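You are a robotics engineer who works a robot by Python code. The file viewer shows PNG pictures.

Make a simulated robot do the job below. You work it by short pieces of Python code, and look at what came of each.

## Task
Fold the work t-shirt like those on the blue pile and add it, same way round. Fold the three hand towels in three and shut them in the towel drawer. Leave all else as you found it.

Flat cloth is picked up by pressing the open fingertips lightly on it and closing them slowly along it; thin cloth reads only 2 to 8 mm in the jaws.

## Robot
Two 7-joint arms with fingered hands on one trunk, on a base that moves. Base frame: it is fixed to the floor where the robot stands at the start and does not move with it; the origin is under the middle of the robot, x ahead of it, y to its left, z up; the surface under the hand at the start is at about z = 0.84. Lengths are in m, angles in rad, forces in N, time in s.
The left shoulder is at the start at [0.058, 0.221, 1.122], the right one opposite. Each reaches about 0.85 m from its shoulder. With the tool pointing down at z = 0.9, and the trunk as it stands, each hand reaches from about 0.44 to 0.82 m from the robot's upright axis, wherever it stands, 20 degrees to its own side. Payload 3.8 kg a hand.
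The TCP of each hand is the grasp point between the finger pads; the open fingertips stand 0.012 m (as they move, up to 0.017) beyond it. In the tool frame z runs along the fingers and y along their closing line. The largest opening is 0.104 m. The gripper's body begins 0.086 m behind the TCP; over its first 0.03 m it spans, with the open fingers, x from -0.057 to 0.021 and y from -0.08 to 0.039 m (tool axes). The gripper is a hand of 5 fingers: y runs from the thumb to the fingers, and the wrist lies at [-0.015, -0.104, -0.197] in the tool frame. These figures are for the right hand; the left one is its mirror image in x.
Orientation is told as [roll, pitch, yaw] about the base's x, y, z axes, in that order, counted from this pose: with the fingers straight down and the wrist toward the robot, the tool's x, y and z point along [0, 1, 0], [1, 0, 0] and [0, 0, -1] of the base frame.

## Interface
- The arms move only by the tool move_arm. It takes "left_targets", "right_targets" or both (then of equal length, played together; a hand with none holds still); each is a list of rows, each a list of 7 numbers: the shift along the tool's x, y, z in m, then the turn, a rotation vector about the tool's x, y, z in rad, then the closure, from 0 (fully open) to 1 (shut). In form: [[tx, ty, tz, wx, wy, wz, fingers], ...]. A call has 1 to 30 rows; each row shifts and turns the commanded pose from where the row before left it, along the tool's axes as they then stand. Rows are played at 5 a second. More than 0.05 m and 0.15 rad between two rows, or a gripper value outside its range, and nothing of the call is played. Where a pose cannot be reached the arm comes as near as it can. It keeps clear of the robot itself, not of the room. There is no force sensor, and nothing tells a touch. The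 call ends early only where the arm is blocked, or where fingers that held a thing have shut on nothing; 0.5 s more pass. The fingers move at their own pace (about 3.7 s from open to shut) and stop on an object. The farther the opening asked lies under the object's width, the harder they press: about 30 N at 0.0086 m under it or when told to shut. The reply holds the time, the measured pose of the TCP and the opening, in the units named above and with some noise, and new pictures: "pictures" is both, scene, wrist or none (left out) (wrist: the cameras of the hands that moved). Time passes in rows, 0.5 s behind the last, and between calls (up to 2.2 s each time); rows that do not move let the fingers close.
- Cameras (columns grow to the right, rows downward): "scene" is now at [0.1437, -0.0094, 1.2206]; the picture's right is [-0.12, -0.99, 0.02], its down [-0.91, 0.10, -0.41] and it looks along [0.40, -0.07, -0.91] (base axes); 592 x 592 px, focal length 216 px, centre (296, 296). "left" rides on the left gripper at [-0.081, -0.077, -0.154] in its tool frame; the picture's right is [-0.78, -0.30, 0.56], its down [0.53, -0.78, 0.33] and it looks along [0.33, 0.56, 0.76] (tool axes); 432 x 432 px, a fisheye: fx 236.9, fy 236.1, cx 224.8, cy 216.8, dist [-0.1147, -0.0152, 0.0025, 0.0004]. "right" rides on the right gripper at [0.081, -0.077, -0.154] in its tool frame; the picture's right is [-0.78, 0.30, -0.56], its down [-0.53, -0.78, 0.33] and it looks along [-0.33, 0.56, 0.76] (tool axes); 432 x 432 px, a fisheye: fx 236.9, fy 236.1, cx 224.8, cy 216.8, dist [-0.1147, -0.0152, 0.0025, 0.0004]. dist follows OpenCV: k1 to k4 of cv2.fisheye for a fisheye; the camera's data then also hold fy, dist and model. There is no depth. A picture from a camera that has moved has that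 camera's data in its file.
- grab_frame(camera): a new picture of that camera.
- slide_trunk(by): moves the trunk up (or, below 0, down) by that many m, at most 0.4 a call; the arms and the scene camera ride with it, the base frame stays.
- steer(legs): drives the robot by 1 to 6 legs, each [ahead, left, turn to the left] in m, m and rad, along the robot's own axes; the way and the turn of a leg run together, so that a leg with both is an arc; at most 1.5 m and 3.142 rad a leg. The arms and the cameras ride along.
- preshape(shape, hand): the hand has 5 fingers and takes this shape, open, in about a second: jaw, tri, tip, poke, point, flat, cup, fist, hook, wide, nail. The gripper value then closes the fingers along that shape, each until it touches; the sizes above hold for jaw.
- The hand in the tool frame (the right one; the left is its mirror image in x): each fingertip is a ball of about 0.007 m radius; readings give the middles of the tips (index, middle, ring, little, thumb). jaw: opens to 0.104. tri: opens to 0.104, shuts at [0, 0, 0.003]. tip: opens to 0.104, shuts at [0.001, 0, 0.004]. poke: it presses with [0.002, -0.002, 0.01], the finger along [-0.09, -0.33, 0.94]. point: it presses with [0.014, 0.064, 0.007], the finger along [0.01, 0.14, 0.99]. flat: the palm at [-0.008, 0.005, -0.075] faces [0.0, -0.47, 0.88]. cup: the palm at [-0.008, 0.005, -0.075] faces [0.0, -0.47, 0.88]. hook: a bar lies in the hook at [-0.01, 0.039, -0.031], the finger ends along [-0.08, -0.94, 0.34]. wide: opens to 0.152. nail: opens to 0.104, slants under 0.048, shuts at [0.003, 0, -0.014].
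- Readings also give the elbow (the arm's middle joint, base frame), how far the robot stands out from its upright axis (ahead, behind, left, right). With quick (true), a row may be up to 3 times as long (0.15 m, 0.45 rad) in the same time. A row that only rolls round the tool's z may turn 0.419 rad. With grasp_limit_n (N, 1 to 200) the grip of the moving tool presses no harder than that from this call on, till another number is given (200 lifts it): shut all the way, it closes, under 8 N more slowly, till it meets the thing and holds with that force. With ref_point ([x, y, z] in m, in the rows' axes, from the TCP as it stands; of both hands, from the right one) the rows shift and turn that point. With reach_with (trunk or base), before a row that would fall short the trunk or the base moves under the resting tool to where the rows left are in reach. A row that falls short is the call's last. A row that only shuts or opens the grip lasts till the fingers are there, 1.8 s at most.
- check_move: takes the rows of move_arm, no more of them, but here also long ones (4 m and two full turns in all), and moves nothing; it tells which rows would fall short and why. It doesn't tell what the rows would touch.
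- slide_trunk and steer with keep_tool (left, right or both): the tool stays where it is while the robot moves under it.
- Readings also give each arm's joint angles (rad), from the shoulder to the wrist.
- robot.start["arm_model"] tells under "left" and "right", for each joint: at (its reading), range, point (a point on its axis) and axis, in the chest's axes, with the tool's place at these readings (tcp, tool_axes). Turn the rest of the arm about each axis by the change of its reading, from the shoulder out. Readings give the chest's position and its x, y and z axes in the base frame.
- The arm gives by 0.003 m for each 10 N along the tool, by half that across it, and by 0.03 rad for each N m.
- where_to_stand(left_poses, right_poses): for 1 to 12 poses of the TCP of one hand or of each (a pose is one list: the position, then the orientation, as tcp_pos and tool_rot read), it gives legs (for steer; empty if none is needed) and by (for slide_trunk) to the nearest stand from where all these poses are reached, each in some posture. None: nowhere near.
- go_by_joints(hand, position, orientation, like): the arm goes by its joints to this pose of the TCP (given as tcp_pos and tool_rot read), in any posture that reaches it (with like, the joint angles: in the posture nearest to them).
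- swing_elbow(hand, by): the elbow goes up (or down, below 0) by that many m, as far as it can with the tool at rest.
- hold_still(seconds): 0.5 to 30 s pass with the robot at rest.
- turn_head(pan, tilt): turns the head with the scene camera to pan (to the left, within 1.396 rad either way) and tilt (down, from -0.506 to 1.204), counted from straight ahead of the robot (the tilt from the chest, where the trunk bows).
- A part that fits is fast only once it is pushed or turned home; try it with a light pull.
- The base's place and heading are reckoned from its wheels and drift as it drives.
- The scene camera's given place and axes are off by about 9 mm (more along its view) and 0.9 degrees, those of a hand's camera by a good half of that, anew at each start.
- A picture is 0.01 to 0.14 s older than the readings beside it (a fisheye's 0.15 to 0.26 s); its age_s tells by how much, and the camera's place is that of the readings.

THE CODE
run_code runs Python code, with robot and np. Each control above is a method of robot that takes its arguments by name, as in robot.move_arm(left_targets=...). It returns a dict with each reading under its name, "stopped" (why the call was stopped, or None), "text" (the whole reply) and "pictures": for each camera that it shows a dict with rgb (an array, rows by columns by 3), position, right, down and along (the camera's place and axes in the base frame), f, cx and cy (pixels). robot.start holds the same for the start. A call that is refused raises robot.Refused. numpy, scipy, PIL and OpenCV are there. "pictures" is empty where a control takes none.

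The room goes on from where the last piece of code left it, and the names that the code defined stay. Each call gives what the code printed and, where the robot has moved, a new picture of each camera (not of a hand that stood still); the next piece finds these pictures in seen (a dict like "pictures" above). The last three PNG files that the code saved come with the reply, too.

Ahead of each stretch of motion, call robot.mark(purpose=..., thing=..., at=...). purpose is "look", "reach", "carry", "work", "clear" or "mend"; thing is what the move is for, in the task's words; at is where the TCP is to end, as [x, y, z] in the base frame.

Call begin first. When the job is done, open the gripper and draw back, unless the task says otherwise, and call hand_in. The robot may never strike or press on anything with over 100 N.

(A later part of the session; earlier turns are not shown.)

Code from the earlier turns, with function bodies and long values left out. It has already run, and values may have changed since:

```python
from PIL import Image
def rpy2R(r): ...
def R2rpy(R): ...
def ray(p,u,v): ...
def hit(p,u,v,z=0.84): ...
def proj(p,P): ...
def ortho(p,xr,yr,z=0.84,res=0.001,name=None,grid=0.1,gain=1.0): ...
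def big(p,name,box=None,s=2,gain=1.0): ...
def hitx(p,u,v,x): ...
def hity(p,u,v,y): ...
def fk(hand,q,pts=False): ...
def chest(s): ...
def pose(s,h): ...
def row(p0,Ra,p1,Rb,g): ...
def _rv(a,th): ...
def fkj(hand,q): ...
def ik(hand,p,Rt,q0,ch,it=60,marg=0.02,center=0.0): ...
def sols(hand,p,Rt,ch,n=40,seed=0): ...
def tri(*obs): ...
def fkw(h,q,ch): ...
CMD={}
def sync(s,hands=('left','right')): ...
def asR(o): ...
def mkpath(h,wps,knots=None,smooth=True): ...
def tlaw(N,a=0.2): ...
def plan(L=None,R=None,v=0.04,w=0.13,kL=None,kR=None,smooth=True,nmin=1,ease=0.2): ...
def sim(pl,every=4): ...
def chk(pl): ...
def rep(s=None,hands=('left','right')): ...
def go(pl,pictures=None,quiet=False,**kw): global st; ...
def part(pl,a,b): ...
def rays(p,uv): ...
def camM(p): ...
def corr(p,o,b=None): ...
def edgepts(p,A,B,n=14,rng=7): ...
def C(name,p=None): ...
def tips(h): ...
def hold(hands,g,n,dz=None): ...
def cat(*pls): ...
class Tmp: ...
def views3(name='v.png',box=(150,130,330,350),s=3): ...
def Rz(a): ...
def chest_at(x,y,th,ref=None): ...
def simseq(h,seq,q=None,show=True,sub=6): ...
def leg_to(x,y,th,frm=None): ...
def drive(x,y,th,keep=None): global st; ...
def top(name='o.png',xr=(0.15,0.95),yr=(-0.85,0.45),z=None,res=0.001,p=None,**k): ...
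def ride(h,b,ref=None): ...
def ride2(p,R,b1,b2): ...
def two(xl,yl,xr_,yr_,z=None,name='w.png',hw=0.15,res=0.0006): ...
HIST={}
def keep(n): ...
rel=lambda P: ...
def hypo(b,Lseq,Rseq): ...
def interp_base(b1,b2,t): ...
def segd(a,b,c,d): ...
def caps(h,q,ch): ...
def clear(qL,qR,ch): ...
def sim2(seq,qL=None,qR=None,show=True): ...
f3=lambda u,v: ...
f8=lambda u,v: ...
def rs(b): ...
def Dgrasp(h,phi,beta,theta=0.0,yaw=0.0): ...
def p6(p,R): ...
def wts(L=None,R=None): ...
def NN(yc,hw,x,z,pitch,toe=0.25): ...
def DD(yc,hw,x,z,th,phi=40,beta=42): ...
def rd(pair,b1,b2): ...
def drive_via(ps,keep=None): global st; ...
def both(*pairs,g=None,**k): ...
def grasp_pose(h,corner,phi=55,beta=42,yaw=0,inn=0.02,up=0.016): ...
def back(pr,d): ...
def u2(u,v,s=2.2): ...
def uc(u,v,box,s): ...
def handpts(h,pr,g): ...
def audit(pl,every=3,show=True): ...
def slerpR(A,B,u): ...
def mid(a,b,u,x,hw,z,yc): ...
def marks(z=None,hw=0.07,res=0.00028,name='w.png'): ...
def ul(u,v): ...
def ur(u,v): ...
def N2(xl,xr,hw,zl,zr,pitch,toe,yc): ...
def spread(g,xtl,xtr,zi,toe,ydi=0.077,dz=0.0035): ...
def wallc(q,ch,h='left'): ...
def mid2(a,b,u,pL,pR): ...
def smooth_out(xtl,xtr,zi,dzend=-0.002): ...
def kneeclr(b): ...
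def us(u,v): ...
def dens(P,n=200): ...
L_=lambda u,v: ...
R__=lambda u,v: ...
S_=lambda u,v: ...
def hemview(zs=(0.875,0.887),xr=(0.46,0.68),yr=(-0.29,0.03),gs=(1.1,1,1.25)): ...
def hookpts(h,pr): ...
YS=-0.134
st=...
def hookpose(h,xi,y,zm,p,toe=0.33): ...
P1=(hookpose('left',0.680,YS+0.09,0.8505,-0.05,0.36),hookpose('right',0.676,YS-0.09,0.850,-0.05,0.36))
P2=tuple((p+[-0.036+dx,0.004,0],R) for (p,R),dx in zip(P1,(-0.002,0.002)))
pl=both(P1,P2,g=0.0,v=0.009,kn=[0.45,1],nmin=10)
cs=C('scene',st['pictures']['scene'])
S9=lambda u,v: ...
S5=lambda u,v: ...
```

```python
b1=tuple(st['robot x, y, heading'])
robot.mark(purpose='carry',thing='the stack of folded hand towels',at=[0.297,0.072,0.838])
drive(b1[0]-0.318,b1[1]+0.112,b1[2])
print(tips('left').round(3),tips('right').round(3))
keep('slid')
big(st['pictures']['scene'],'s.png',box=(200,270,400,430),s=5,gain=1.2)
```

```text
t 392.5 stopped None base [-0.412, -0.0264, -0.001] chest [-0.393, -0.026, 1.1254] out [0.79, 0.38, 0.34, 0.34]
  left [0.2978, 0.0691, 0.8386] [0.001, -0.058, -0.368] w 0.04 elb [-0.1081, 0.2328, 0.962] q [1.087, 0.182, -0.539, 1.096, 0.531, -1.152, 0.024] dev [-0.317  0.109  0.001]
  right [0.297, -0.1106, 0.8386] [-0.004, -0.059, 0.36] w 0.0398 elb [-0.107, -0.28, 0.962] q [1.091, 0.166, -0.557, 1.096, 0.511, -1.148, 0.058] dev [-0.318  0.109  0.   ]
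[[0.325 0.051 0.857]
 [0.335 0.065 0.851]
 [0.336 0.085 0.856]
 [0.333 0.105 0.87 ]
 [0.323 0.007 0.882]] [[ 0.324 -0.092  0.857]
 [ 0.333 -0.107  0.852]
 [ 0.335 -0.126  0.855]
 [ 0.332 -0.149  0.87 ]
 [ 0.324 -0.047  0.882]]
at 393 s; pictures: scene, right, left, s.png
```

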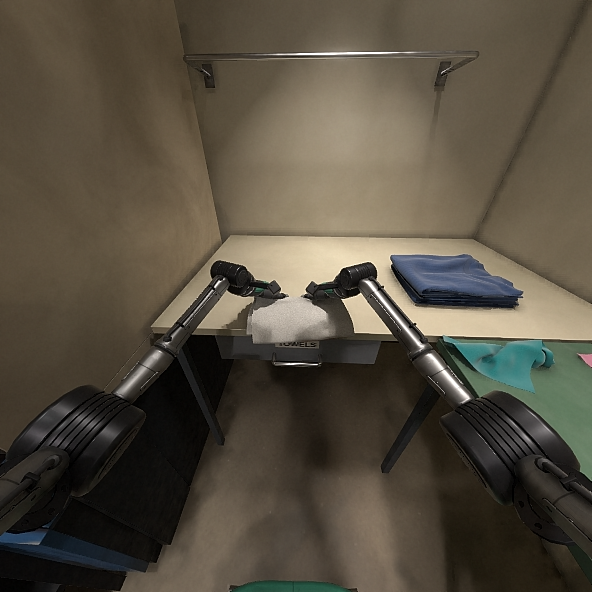

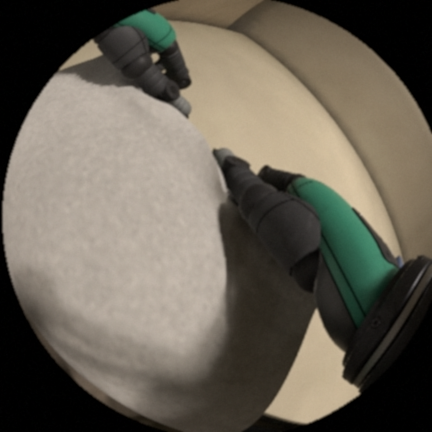

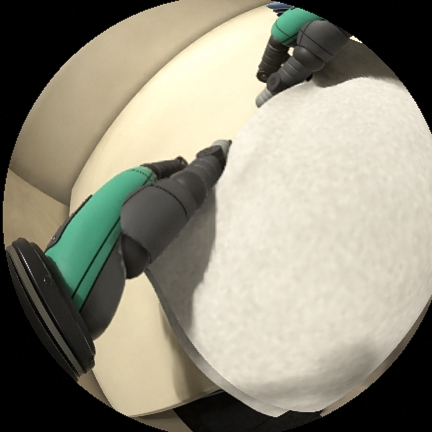

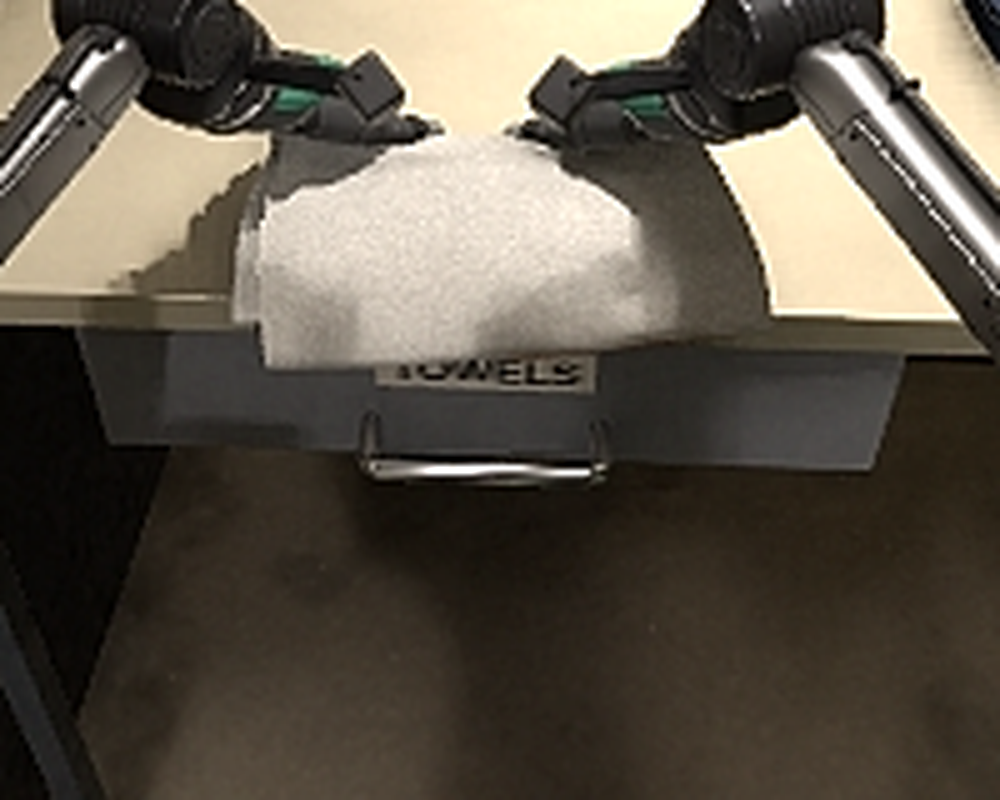

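```python
pp={c:robot.grab_frame(camera=c)['pictures'][c] for c in ('scene','left','right')}
cl,cr,cs=C('left',pp['left']),C('right',pp['right']),C('scene',pp['scene'])
big(pp['left'],'l.png',box=(100,250,432,432),s=3.5,gain=0.9); big(pp['right'],'r.png',box=(0,250,340,432),s=3.5,gain=1.3); big(pp['scene'],'s.png',box=(235,290,365,375),s=9,gain=1.3)
S5=lambda u,v: uc(u,v,(200,270),5)
old=C('scene',HIST['white_done']['pics']['scene']); O6=lambda u,v: uc(u,v,(170,490),6)
print('bar L',tri((cs,*S5(372,467)),(old,*O6(208,320))),'bar R',tri((cs,*S5(598,473)),(old,*O6(590,338))))
print('front BR',tri((cs,*S5(870,470)),(old,*O6(1105,240))))
print('post L',tri((cs,*S5(372,418)),(old,*O6(232,158))),'post R',tri((cs,*S5(597,428)),(old,*O6(620,185))))
print('edge',[hit(cs,*S5(u,v),0.842).round(3) for u,v in ((20,292),(220,294),(790,316),(950,322))])
print('under edge',[hitx(cs,*S5(u,v),0.208).round(3) for u,v in ((100,323),(850,350))],'front',[hitx(cs,*S5(u,v),0.222).round(3) for u,v in ((78,328),(110,443),(905,355),(870,470))])
for x in (0.15,0.165,0.18): print('white',x,[hitx(cs,*S5(u,v),x).round(3) for u,v in ((268,368),(450,368),(620,355),(772,322))])
```

```text
bar L (array([0.181, 0.036, 0.74 ]), np.float64(0.0004)) bar R (array([ 0.177, -0.093,  0.744]), np.float64(0.0031))
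front BR (array([ 0.213, -0.27 ,  0.703]), np.float64(0.0017))
post L (array([0.219, 0.041, 0.74 ]), np.float64(0.0012)) post R (array([ 0.215, -0.097,  0.738]), np.float64(0.0017))
edge [array([0.218, 0.233, 0.842]), array([0.218, 0.12 , 0.842]), array([ 0.205, -0.197,  0.842]), array([ 0.202, -0.284,  0.842])]
under edge [array([0.208, 0.187, 0.828]), array([ 0.208, -0.236,  0.813])] front [array([0.222, 0.208, 0.81 ]), array([0.222, 0.209, 0.709]), array([ 0.222, -0.276,  0.795]), array([ 0.222, -0.277,  0.691])]
white 0.15 [array([0.15 , 0.08 , 0.855]), array([ 0.15 , -0.012,  0.857]), array([ 0.15 , -0.097,  0.867]), array([ 0.15 , -0.168,  0.891])]
white 0.165 [array([0.165, 0.084, 0.839]), array([ 0.165, -0.011,  0.841]), array([ 0.165, -0.099,  0.852]), array([ 0.165, -0.174,  0.876])]
white 0.18 [array([0.18 , 0.088, 0.823]), array([ 0.18 , -0.011,  0.825]), array([ 0.18 , -0.102,  0.836]), array([ 0.18 , -0.179,  0.862])]
at 393 s; pictures: l.png, r.png, s.png
```

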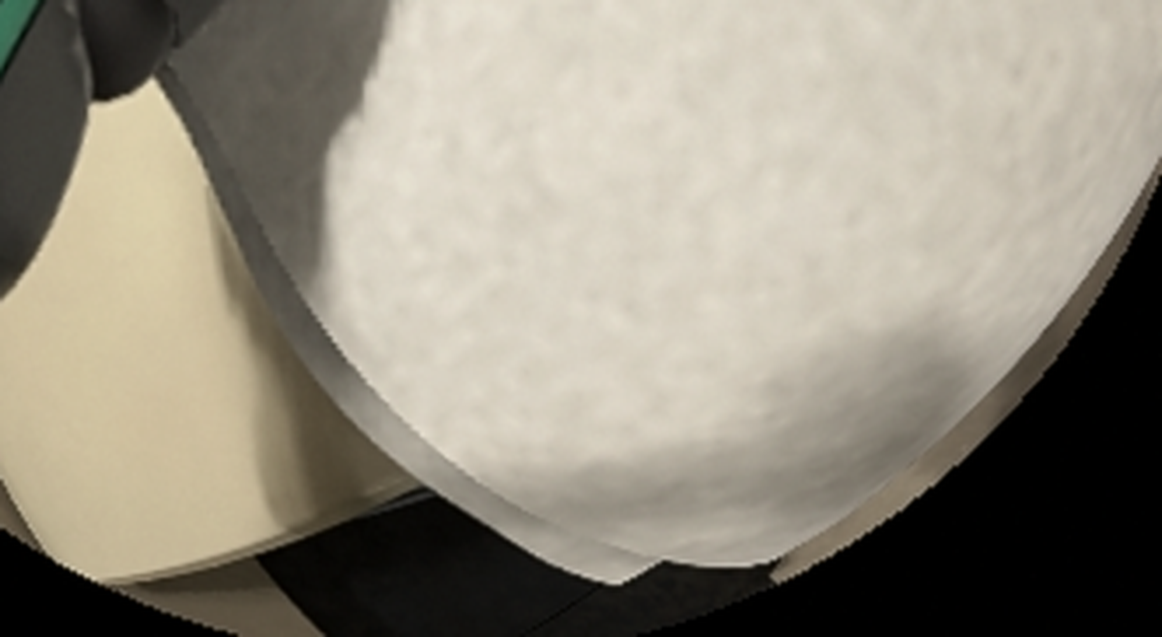

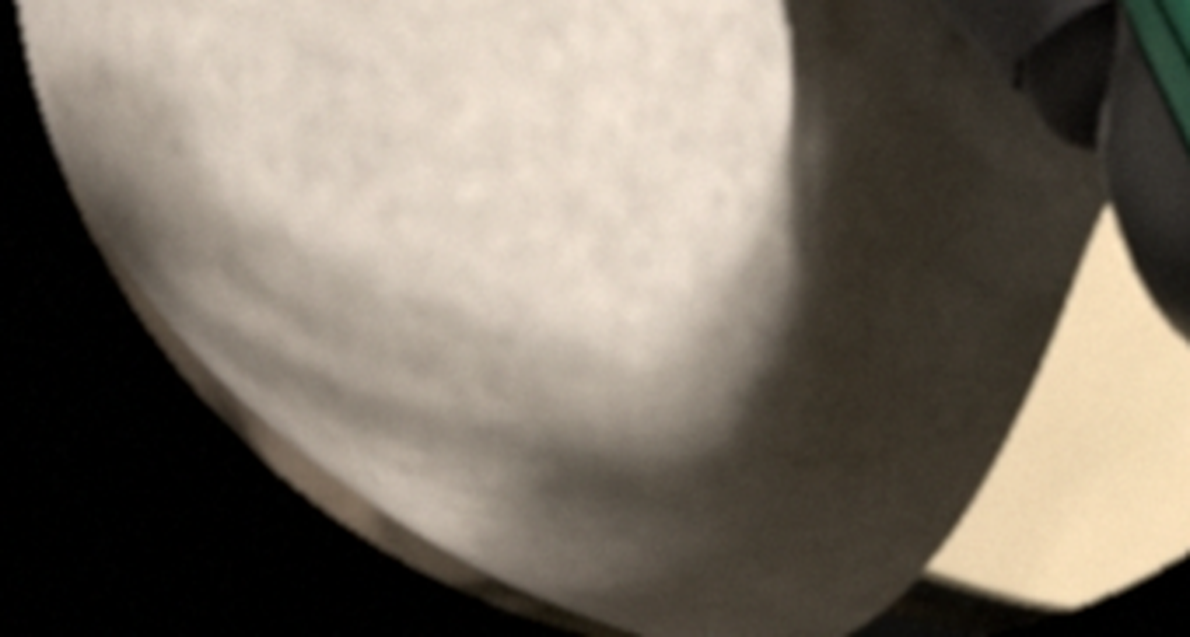

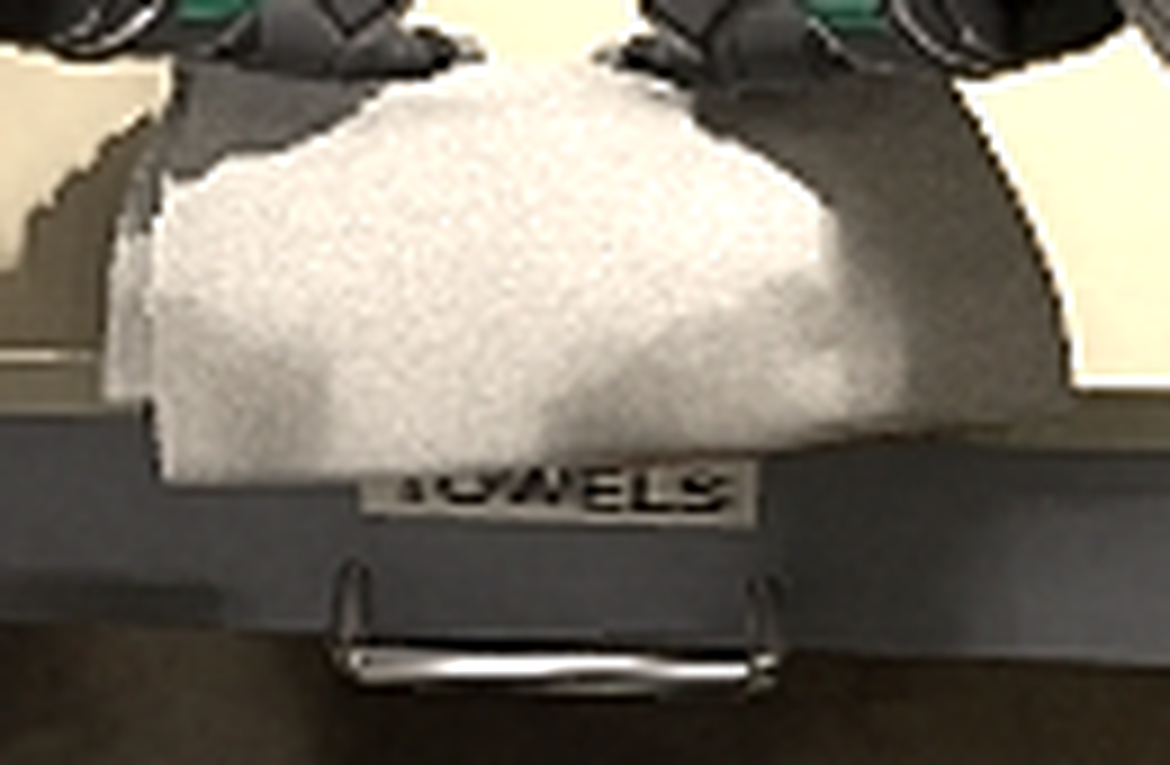

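```python
S9=lambda u,v: uc(u,v,(235,290),9); L35=lambda u,v: uc(u,v,(100,250),3.5)
print(tri((cl,*L35(620,583)),(cs,*S9(108,398))),tri((cl,*L35(765,566)),(cs,*S9(165,470))))
print('edge by left cam',hit(cl,*L35(110,580),0.842),hit(cl,*L35(410,485),0.842),'right cam',hit(cr,*uc(930,568,(0,250),3.5),0.842),hit(cr,*uc(1070,608,(0,250),3.5),0.842))
rows=[]
for z in (0.85,0.875):
    rows.append(np.hstack([np.array(ortho(c,(0.12,0.37),(-0.2,0.15),z=z,res=0.0008,grid=0.05,gain=g)) for c,g in zip((cs,cl,cr),(1.1,0.85,1.2))]))
Image.fromarray(np.vstack(rows)).save('w.png')
```

```text
(array([0.165, 0.097, 0.874]), np.float64(0.0005)) (array([0.147, 0.081, 0.864]), np.float64(0.0019))
edge by left cam [0.219 0.335 0.842] [0.211 0.143 0.842] right cam [ 0.205 -0.241  0.842] [ 0.2   -0.35   0.842]
at 393 s; pictures: w.png
```

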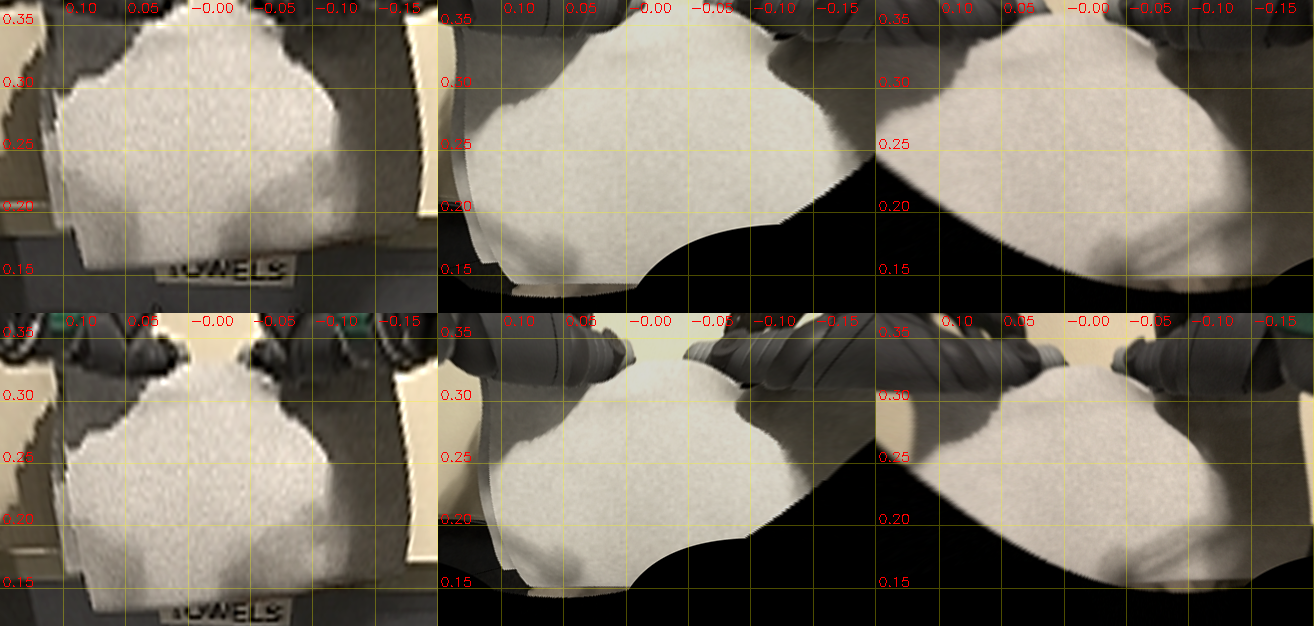

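```python
big(pp['scene'],'s.png',box=(0,380,260,592),s=3.5,gain=2.5)
print([hit(cs,u,v,0.0).round(2) for u,v in ((150,570),(165,540),(122,590),(222,444))],[hitx(cs,u,v,0).round(2) for u,v in ((150,570),)])
b1=tuple(st['robot x, y, heading']); B2=(-0.535,-0.022,-0.02)
AX=np.array([np.cos(-0.026),np.sin(-0.026),0]); BAR=np.array([0.1795,-0.005,0.741])
def hp(t,p,toe=0.2,dz=0,deep=0.004): return (BAR-AX*t+AX*deep+[0,0,dz],rpy2R([0,p,-toe-0.026]))
Rw=(np.array([0.10,-0.19,0.90]),Dgrasp('right',42,20,80))
l0=([0.19,0.07,0.93],rpy2R([0,-0.05,-0.36])); r0=([0.19,-0.11,0.93],rpy2R([0,-0.05,0.36]))
r1=(np.array([0.12,-0.2,0.94]),slerpR(asR(r0[1]),Rw[1],0.4)); r2=(np.array([0.10,-0.2,0.92]),slerpR(asR(r0[1]),Rw[1],0.75))
seq=[(B2,l0,r0),(B2,([0.08,0.05,0.88],rpy2R([0,-0.6,-0.3])),r1),(B2,hp(0.08,-1.15,dz=0.01),r2),(B2,hp(0,-1.15),Rw),(B2,hp(0.14,-1.0),Rw),(B2,hp(0.28,-0.7),Rw)]
q=sim2(seq)
hypo(B2,[s[1] for s in seq],[s[2] for s in seq])
```

```text
[array([-0.15,  0.49,  0.  ]), array([-0.08,  0.48,  0.  ]), array([-0.2 ,  0.57,  0.  ]), array([0.25, 0.35, 0.  ])] [array([ 0.  ,  1.49, -2.4 ])]
  l [0.19 0.07 0.93] q [ 1.26  0.17 -0.51  1.05  0.56 -1.31  0.03] elb [-0.202  0.228  1.008] 
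  r [ 0.19 -0.11  0.93] q [ 1.3   0.11 -0.53  0.98  0.56 -1.28  0.02] elb [-0.207 -0.266  1.017] 
    clear (np.float64(0.024), 'cam', 'cam')
  l [0.08 0.05 0.88] q [ 0.49  0.38 -0.46  1.94  0.1  -0.84  0.41] elb [-0.36   0.293  0.865] 
  r [ 0.12 -0.2   0.94] q [ 0.97  0.25 -0.15  1.46  0.55 -1.6   0.93] elb [-0.259 -0.318  0.941] 
    clear (np.float64(0.227), 'hand', 'hand')
  l [ 0.104 -0.003  0.751] q [ 0.27 -0.36  0.08  1.21 -0.68  0.51  0.3 ] elb [-0.418  0.096  0.849] 
  r [ 0.1  -0.2   0.92] q [ 0.74  0.06  0.09  1.68  0.41 -1.7   1.72] elb [-0.299 -0.267  0.89 ] 
    clear (np.float64(0.193), 'elbow', 'elbow')
  l [ 0.183 -0.005  0.741] q [ 0.69 -0.32  0.27  0.64 -0.6   0.67  0.14] elb [-0.312  0.11   0.889] 
  r [ 0.1  -0.19  0.9 ] q [ 0.65 -0.17  0.2   1.76  0.24 -1.67  2.27] elb [-0.322 -0.203  0.876] 
    clear (np.float64(0.119), 'elbow', 'elbow')
  l [ 0.044 -0.001  0.741] q [ 0.02 -0.3  -0.09  1.53 -0.76  0.26  0.44] elb [-0.486  0.109  0.84 ] 
  r [ 0.1  -0.19  0.9 ] q [ 0.65 -0.17  0.2   1.76  0.24 -1.67  2.27] elb [-0.322 -0.203  0.876] 
    clear (np.float64(0.152), 'cam', 'elbow')
  l [-0.096  0.002  0.741] q [-0.37 -0.02 -0.4   2.07 -0.73 -0.25  0.53] elb [-0.6    0.183  0.855] 
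  r [ 0.1  -0.19  0.9 ] q [ 0.65 -0.17  0.2   1.76  0.24 -1.67  2.27] elb [-0.322 -0.203  0.876] 
    clear (np.float64(0.058), 'cam', 'elbow')
HYPO: every row is in reach
at 393 s; pictures: scene, s.png
```

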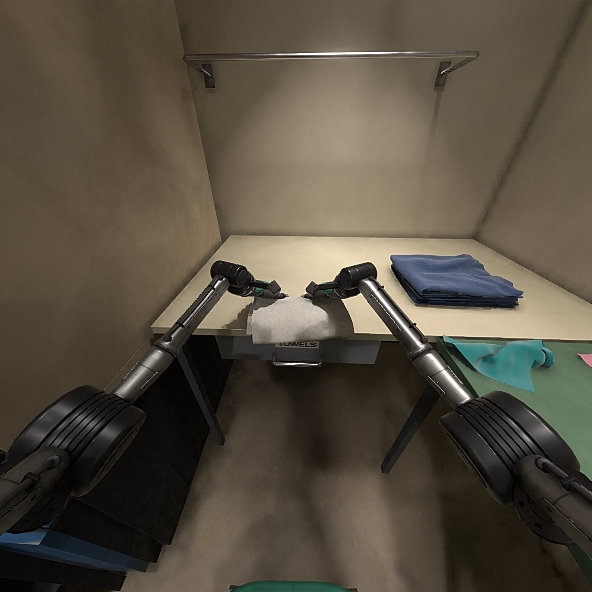

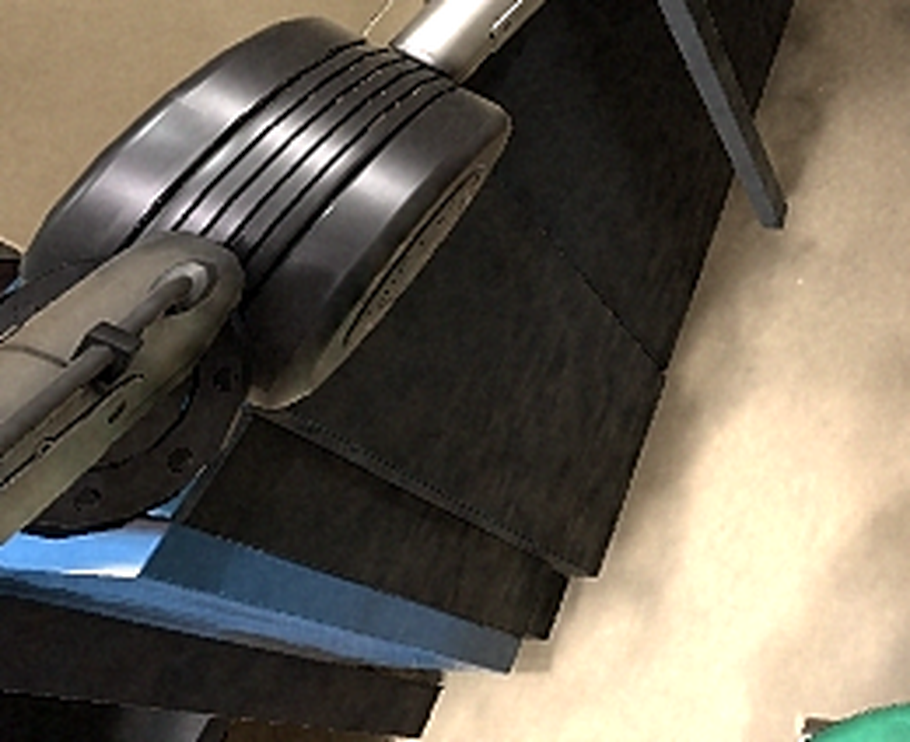

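```python
import inspect
rep()
print(CMD)
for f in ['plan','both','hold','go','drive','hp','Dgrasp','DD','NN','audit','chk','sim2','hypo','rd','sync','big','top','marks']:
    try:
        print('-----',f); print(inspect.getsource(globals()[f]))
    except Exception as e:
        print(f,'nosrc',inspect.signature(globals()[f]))
print(Rw)
```

```text
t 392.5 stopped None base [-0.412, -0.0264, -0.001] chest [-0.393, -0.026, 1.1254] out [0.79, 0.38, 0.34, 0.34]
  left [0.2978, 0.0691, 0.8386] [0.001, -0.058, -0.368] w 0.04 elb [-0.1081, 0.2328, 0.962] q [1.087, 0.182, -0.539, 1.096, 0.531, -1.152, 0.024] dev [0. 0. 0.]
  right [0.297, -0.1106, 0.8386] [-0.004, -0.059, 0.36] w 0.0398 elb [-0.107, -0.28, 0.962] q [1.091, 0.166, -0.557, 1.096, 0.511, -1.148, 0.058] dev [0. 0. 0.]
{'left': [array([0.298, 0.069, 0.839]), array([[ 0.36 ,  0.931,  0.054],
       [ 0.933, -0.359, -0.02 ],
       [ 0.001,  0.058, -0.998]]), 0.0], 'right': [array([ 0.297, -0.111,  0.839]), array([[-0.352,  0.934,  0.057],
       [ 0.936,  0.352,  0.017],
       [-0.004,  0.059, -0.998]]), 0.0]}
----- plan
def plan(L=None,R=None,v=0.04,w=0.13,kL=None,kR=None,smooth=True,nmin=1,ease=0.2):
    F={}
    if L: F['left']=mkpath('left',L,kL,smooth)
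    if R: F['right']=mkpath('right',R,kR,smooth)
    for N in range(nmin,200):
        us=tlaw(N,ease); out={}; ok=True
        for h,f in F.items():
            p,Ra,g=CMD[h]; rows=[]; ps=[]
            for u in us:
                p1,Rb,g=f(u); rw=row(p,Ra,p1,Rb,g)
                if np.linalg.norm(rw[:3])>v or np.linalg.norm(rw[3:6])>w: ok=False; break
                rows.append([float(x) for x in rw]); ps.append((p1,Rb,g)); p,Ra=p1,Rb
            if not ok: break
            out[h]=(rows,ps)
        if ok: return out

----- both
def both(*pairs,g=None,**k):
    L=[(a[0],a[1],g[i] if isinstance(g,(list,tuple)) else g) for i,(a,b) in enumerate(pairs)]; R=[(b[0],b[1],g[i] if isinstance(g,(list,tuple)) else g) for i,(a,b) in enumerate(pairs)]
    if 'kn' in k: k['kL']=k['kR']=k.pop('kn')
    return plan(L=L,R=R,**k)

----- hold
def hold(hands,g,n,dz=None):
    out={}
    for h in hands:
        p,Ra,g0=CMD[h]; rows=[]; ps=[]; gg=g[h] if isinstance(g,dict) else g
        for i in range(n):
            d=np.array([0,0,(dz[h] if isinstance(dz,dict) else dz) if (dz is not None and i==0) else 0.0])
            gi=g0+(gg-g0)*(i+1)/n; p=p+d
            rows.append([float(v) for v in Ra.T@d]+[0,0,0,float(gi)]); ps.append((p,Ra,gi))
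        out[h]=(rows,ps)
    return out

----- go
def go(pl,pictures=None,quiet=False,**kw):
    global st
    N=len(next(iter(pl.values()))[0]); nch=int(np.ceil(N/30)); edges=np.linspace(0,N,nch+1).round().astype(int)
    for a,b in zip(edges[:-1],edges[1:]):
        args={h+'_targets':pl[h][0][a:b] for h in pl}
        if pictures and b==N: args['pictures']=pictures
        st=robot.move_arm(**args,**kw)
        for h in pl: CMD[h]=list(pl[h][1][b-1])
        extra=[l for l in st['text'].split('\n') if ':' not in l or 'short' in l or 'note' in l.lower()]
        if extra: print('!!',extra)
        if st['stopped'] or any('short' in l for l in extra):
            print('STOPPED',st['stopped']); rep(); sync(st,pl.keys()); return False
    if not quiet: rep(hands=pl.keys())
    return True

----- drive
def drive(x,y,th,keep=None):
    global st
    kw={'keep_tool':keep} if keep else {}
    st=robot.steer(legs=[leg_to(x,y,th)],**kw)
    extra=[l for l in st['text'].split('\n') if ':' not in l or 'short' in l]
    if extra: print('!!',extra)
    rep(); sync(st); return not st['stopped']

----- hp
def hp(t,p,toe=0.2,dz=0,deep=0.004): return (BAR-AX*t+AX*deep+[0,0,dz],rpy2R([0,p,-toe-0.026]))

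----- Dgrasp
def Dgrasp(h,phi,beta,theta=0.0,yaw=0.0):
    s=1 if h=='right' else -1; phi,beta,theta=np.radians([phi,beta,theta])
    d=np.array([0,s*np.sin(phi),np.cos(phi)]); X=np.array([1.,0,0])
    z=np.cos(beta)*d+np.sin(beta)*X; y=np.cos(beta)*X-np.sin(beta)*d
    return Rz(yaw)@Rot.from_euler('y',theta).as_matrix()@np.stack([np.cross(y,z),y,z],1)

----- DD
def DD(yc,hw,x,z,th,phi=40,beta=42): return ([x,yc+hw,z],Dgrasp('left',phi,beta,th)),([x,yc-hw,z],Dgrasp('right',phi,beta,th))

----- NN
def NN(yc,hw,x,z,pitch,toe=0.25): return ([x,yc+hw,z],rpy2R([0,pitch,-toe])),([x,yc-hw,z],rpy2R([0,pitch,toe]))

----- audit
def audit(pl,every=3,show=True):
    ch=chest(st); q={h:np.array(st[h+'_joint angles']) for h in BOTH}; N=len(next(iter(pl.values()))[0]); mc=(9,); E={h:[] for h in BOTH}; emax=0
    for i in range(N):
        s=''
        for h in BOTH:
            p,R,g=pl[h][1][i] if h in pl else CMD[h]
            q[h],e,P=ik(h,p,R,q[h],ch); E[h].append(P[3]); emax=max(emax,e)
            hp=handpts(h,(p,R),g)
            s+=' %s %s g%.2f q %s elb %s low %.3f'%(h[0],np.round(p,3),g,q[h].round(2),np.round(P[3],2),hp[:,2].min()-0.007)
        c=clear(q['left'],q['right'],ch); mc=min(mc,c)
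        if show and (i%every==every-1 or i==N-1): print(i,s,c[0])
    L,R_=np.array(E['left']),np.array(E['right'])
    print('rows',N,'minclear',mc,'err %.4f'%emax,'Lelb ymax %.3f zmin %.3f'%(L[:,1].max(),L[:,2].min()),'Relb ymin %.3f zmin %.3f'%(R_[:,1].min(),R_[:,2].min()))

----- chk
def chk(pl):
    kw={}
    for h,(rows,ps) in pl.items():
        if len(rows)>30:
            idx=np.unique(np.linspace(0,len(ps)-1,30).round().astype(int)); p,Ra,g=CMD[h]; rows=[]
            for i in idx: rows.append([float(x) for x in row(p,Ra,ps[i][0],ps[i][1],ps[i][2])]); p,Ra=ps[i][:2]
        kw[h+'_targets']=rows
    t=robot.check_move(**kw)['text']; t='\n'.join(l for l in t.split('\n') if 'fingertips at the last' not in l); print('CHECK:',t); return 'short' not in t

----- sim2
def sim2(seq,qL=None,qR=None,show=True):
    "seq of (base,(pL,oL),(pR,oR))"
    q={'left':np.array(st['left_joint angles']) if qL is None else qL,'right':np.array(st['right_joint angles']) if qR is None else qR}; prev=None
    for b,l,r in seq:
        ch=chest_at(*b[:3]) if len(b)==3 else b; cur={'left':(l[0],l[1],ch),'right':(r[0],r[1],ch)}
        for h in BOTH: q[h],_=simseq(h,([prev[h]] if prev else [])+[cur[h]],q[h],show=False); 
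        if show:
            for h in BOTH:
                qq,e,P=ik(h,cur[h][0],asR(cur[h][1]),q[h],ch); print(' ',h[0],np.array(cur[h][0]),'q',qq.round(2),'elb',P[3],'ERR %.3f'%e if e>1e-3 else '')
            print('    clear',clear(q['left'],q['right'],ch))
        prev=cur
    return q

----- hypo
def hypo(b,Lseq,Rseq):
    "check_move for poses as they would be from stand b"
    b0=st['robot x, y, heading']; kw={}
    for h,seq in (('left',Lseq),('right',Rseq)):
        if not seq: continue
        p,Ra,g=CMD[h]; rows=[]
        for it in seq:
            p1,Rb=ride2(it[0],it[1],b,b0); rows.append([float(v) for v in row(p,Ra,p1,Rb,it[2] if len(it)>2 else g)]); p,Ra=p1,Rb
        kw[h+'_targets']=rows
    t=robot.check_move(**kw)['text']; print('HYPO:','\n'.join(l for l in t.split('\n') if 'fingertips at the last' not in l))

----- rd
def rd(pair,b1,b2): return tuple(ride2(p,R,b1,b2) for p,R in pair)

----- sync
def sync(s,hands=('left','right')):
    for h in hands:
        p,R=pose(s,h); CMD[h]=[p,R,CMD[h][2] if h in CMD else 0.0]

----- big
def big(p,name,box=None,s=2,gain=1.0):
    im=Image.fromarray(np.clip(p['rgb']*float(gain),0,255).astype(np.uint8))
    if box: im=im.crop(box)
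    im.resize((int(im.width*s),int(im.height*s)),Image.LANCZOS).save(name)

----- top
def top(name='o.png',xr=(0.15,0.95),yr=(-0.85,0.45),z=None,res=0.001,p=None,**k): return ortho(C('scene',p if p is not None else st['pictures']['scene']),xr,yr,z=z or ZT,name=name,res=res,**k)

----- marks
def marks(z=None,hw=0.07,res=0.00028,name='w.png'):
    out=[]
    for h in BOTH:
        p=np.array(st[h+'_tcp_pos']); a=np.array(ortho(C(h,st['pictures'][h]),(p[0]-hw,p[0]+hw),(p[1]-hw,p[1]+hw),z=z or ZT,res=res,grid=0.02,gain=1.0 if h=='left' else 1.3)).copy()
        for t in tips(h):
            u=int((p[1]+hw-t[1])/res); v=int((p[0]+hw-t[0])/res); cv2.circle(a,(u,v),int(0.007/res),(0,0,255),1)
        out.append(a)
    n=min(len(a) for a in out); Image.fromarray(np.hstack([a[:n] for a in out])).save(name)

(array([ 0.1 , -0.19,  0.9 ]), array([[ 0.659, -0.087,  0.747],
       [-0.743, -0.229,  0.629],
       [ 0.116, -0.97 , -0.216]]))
at 393 s; pictures: none, as the robot has not moved
```

```python
P={c:robot.grab_frame(camera=c)['pictures'][c] for c in ['scene','left','right']}
big(P['scene'],'s.png',s=2)
big(P['left'],'l.png',s=2); big(P['right'],'r.png',s=2,gain=1.3)
print(BAR,AX)
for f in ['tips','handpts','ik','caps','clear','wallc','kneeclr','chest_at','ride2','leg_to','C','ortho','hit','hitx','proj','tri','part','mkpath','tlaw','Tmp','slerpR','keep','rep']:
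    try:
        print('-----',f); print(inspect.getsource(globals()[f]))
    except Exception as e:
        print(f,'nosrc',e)
```

```text
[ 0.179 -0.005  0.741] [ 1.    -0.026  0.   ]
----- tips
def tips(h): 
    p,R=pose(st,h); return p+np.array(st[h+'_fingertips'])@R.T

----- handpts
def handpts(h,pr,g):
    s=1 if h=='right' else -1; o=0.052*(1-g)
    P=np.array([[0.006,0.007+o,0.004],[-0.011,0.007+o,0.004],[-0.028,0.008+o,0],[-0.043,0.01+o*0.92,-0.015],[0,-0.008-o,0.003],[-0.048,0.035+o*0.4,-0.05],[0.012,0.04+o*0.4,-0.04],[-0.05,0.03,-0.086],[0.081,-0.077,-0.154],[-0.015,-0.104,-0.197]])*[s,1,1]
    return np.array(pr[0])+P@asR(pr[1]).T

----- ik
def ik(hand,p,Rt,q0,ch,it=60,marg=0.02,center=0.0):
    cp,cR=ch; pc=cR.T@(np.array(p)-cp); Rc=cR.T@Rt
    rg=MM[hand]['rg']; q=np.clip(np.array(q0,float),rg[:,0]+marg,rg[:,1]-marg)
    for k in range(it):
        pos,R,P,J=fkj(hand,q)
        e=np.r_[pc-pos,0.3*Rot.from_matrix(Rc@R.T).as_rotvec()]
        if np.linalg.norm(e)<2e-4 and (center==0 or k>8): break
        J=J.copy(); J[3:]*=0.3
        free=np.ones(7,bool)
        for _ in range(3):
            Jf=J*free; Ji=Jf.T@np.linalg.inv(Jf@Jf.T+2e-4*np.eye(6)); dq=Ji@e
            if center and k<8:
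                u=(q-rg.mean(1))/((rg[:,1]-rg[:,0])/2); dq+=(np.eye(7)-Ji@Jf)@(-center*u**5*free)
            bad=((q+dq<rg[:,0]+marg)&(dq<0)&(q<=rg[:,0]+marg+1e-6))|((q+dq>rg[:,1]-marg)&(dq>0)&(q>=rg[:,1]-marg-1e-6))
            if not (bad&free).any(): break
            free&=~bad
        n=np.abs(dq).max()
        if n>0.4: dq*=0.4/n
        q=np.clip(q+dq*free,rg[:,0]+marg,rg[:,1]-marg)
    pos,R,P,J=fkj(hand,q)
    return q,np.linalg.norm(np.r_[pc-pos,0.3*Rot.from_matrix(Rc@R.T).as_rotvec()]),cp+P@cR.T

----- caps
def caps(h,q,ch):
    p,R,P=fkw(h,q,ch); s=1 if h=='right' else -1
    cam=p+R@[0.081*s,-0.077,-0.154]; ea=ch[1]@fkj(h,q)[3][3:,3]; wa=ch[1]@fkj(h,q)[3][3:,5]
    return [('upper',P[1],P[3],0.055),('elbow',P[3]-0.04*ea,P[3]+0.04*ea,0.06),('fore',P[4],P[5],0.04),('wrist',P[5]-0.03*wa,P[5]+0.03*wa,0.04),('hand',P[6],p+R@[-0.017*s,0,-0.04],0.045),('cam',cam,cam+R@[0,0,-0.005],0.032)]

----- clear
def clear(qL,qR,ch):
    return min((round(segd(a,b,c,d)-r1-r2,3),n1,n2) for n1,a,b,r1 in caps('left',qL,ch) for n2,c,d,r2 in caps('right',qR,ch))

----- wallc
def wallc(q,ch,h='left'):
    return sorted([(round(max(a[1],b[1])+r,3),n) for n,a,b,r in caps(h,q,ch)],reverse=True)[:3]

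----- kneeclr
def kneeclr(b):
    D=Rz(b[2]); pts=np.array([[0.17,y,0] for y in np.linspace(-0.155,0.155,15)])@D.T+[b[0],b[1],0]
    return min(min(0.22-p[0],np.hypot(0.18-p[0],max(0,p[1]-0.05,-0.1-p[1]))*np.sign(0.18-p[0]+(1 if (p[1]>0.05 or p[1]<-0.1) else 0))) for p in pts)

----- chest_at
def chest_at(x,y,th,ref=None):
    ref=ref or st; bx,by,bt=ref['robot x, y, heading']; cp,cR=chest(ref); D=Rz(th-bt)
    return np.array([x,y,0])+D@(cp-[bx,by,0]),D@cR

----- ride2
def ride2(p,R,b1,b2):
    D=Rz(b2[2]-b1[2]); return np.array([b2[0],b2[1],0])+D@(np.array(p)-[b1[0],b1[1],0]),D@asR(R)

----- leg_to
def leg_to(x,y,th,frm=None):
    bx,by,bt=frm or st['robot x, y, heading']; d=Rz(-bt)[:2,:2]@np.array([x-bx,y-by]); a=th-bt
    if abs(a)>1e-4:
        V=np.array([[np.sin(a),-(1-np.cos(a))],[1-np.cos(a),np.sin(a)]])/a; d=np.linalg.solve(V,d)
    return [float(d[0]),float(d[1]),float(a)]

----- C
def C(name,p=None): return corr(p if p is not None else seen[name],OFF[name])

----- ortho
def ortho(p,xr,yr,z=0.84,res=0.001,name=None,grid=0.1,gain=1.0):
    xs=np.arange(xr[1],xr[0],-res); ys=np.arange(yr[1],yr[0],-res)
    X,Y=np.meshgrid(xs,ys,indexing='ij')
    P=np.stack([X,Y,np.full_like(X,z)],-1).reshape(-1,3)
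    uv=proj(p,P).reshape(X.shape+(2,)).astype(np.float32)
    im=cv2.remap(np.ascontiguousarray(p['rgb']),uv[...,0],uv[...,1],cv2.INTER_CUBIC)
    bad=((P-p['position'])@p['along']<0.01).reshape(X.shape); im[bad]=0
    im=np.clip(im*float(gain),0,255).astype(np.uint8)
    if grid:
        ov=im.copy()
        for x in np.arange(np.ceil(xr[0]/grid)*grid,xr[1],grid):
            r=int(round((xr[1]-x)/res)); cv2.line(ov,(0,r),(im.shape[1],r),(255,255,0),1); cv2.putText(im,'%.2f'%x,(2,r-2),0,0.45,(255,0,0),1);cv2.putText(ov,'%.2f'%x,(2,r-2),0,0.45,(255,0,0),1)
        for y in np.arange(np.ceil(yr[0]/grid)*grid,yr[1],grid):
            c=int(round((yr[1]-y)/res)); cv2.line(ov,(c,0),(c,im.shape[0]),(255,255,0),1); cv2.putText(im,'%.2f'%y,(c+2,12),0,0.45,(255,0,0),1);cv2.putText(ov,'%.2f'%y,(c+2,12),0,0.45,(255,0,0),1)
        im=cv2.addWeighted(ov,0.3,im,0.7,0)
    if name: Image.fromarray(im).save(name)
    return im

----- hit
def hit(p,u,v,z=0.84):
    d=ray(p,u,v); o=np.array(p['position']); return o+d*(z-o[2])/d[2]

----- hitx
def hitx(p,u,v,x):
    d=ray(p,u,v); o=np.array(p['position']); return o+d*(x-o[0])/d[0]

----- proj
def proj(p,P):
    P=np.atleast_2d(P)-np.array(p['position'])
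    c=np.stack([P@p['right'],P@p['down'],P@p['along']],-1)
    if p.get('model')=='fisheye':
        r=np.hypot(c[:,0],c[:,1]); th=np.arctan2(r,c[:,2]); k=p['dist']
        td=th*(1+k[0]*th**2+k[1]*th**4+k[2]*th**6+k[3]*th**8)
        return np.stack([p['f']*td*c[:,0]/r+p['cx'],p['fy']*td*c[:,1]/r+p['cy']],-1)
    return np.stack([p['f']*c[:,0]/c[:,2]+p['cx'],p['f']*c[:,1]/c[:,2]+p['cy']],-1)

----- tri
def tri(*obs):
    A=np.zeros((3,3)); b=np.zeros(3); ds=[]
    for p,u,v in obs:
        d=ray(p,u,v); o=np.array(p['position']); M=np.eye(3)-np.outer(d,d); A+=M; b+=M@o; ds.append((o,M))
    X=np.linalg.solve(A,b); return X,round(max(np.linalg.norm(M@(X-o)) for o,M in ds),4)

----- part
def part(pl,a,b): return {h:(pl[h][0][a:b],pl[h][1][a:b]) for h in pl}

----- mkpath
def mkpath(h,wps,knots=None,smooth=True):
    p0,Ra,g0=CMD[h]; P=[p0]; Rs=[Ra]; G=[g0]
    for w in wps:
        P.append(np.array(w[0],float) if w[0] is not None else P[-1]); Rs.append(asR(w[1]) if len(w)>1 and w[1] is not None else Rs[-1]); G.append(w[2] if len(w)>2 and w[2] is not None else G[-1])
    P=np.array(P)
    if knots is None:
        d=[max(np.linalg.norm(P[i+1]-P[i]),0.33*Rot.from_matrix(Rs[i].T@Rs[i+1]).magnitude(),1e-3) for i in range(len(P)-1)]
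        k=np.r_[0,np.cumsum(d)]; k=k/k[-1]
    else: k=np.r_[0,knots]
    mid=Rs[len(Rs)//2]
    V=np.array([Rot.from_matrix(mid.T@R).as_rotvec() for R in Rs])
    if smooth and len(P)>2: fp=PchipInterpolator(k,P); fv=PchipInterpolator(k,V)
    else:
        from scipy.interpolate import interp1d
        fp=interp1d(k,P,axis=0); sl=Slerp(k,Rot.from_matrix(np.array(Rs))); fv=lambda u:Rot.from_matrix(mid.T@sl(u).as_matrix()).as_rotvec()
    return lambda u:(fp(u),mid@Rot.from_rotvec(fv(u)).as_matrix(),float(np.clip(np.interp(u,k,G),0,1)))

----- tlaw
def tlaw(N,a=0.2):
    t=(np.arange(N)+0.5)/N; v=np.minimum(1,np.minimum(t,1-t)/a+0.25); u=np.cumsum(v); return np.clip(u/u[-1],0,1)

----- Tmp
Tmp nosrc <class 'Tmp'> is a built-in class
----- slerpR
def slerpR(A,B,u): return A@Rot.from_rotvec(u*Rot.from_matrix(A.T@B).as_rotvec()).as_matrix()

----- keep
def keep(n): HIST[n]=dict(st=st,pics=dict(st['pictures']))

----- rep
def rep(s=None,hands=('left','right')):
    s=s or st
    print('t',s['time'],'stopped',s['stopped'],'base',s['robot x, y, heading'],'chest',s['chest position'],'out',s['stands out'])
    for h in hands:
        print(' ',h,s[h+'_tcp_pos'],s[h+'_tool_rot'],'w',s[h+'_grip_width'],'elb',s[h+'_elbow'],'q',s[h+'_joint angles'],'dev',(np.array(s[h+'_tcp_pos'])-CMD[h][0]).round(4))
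at 393 s; pictures: s.png, l.png, r.png
```

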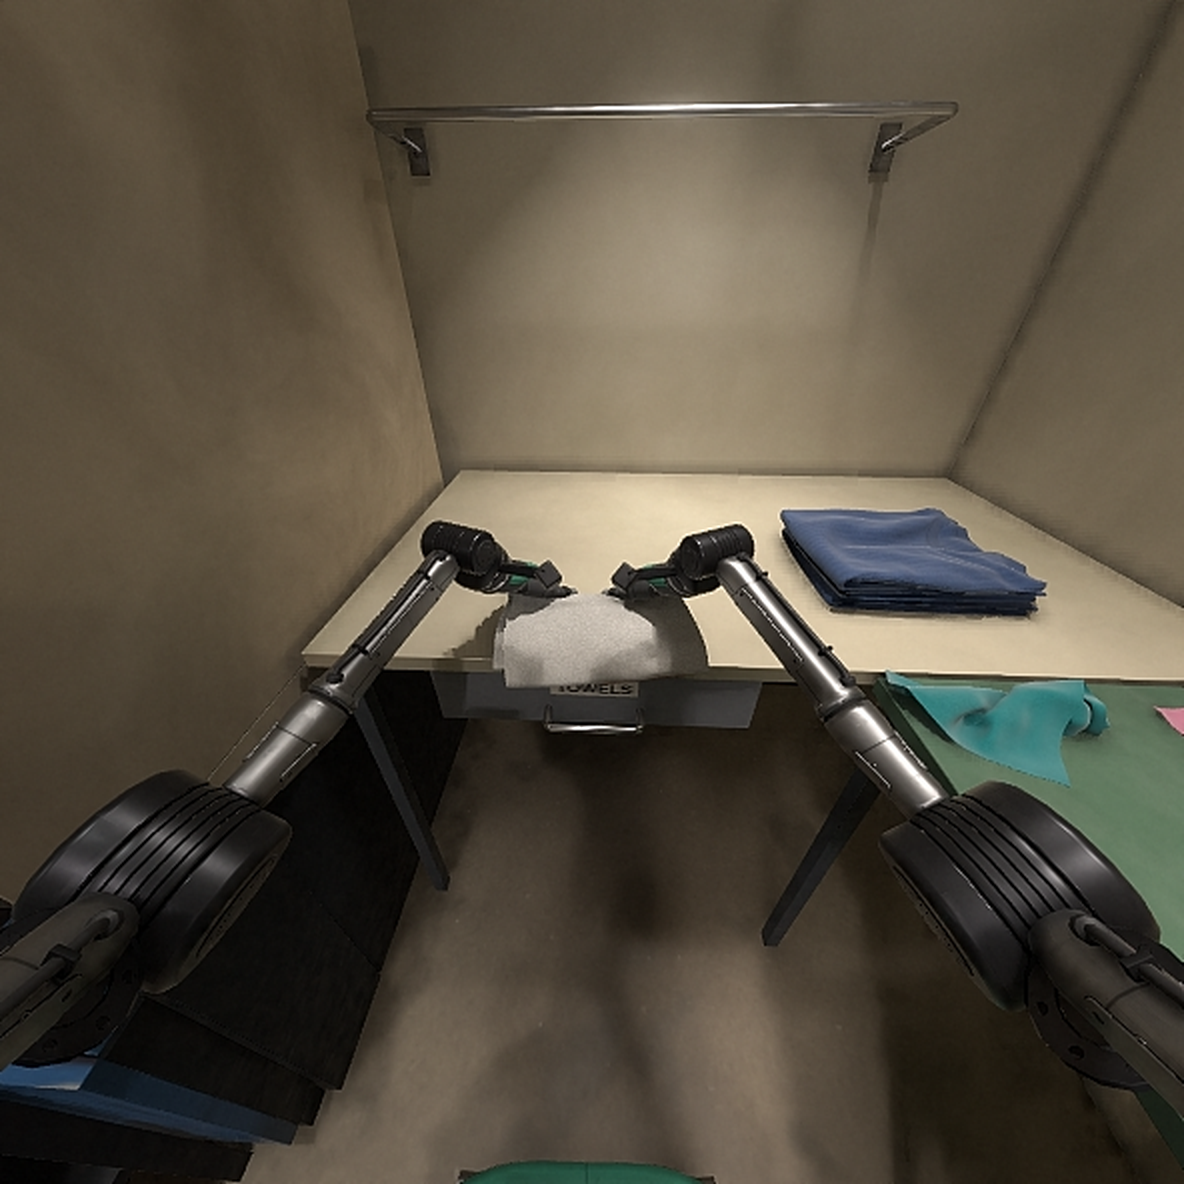

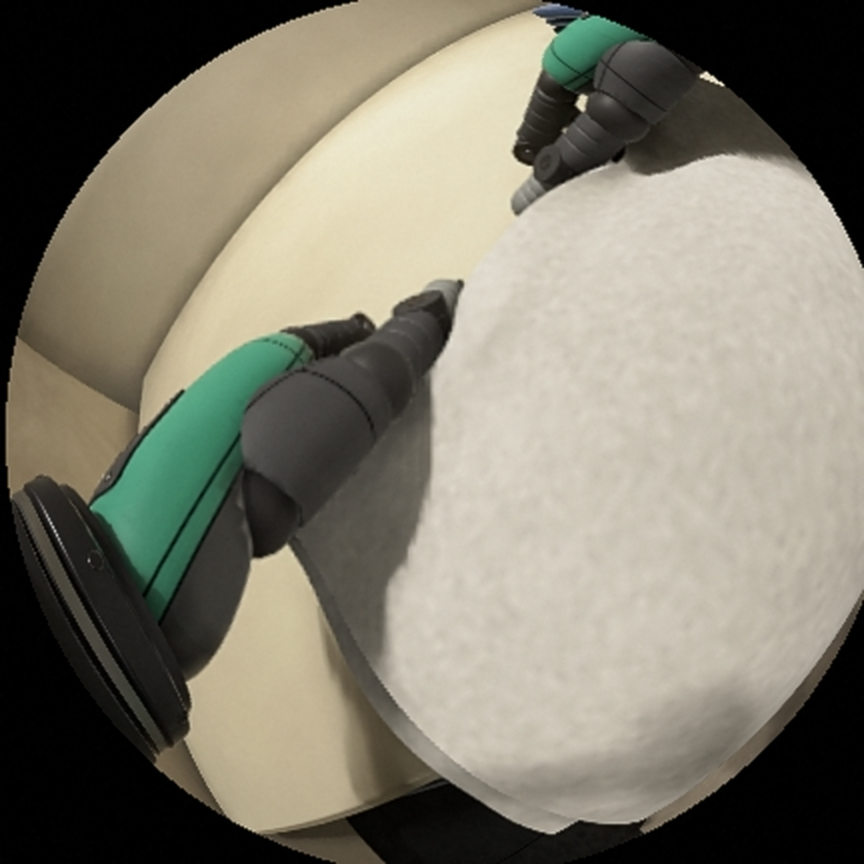

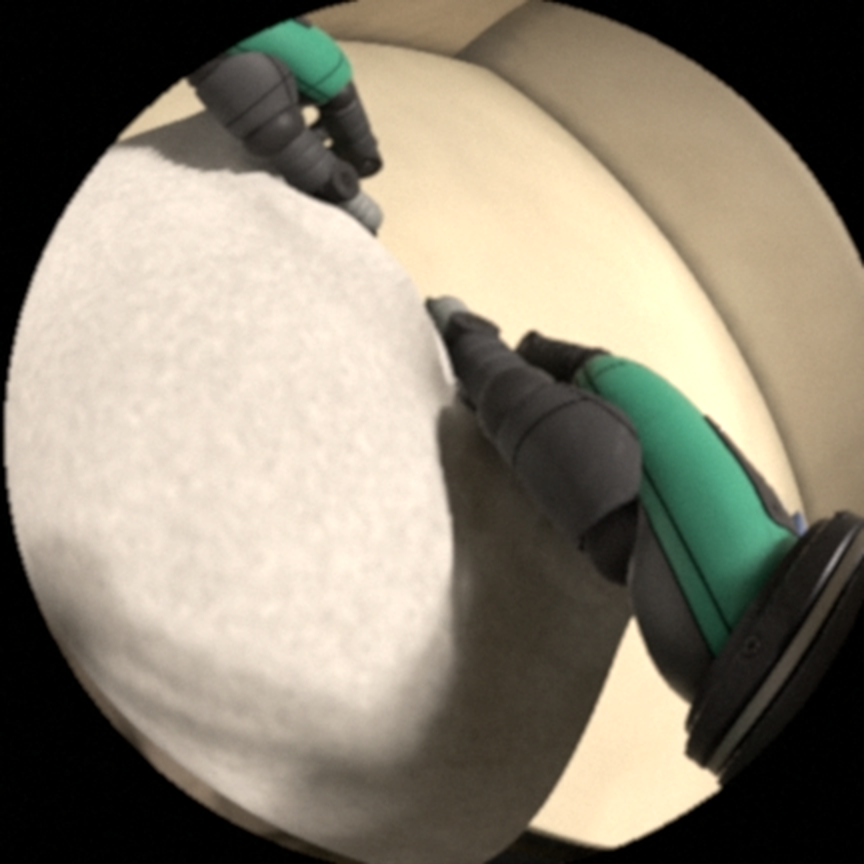

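```python
print(tips('left').round(3)); print(tips('right').round(3))
L0,R0=CMD['left'],CMD['right']
pl=plan(L=[(L0[0]+[0.016,0,0.004],L0[1],0),(L0[0]+[0.022,0.005,0.05],rpy2R([0,-0.15,-0.36]),0),([0.315,0.09,0.935],rpy2R([0,-0.35,-0.3]),0)],
        R=[(R0[0]+[0.016,0,0.004],R0[1],0),(R0[0]+[0.022,-0.005,0.05],rpy2R([0,-0.15,0.36]),0),([0.315,-0.15,0.935],rpy2R([0,-0.35,0.3]),0)],v=0.03,kL=[0.25,0.6,1],kR=[0.25,0.6,1],nmin=7)
audit(pl,1); chk(pl)
```

```text
[[0.325 0.051 0.857]
 [0.335 0.065 0.851]
 [0.336 0.085 0.856]
 [0.333 0.105 0.87 ]
 [0.323 0.007 0.882]]
[[ 0.324 -0.092  0.857]
 [ 0.333 -0.107  0.852]
 [ 0.335 -0.126  0.855]
 [ 0.332 -0.149  0.87 ]
 [ 0.324 -0.047  0.882]]
Traceback (most recent call last):
  File "code173", line 3, in <module>
    pl=plan(L=[(L0[0]+[0.016,0,0.004],L0[1],0),(L0[0]+[0.022,0.005,0.05],rpy2R([0,-0.15,-0.36]),0),([0.315,0.09,0.935],rpy2R([0,-0.35,-0.3]),0)],
                                                                         ~~~~~^^^^^^^^^^^^^^^^^
  File "code2", line 5, in rpy2R
    def rpy2R(r): return Rot.from_euler('xyz',r).as_matrix()@R0
                         ~~~~~~~~~~~~~~~~~~~~~~~~~~~~~~~~~~~^~~
ValueError: setting an array element with a sequence. The requested array has an inhomogeneous shape after 1 dimensions. The detected shape was (3,) + inhomogeneous part.
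at 393 s; pictures: none, as the robot has not moved
```

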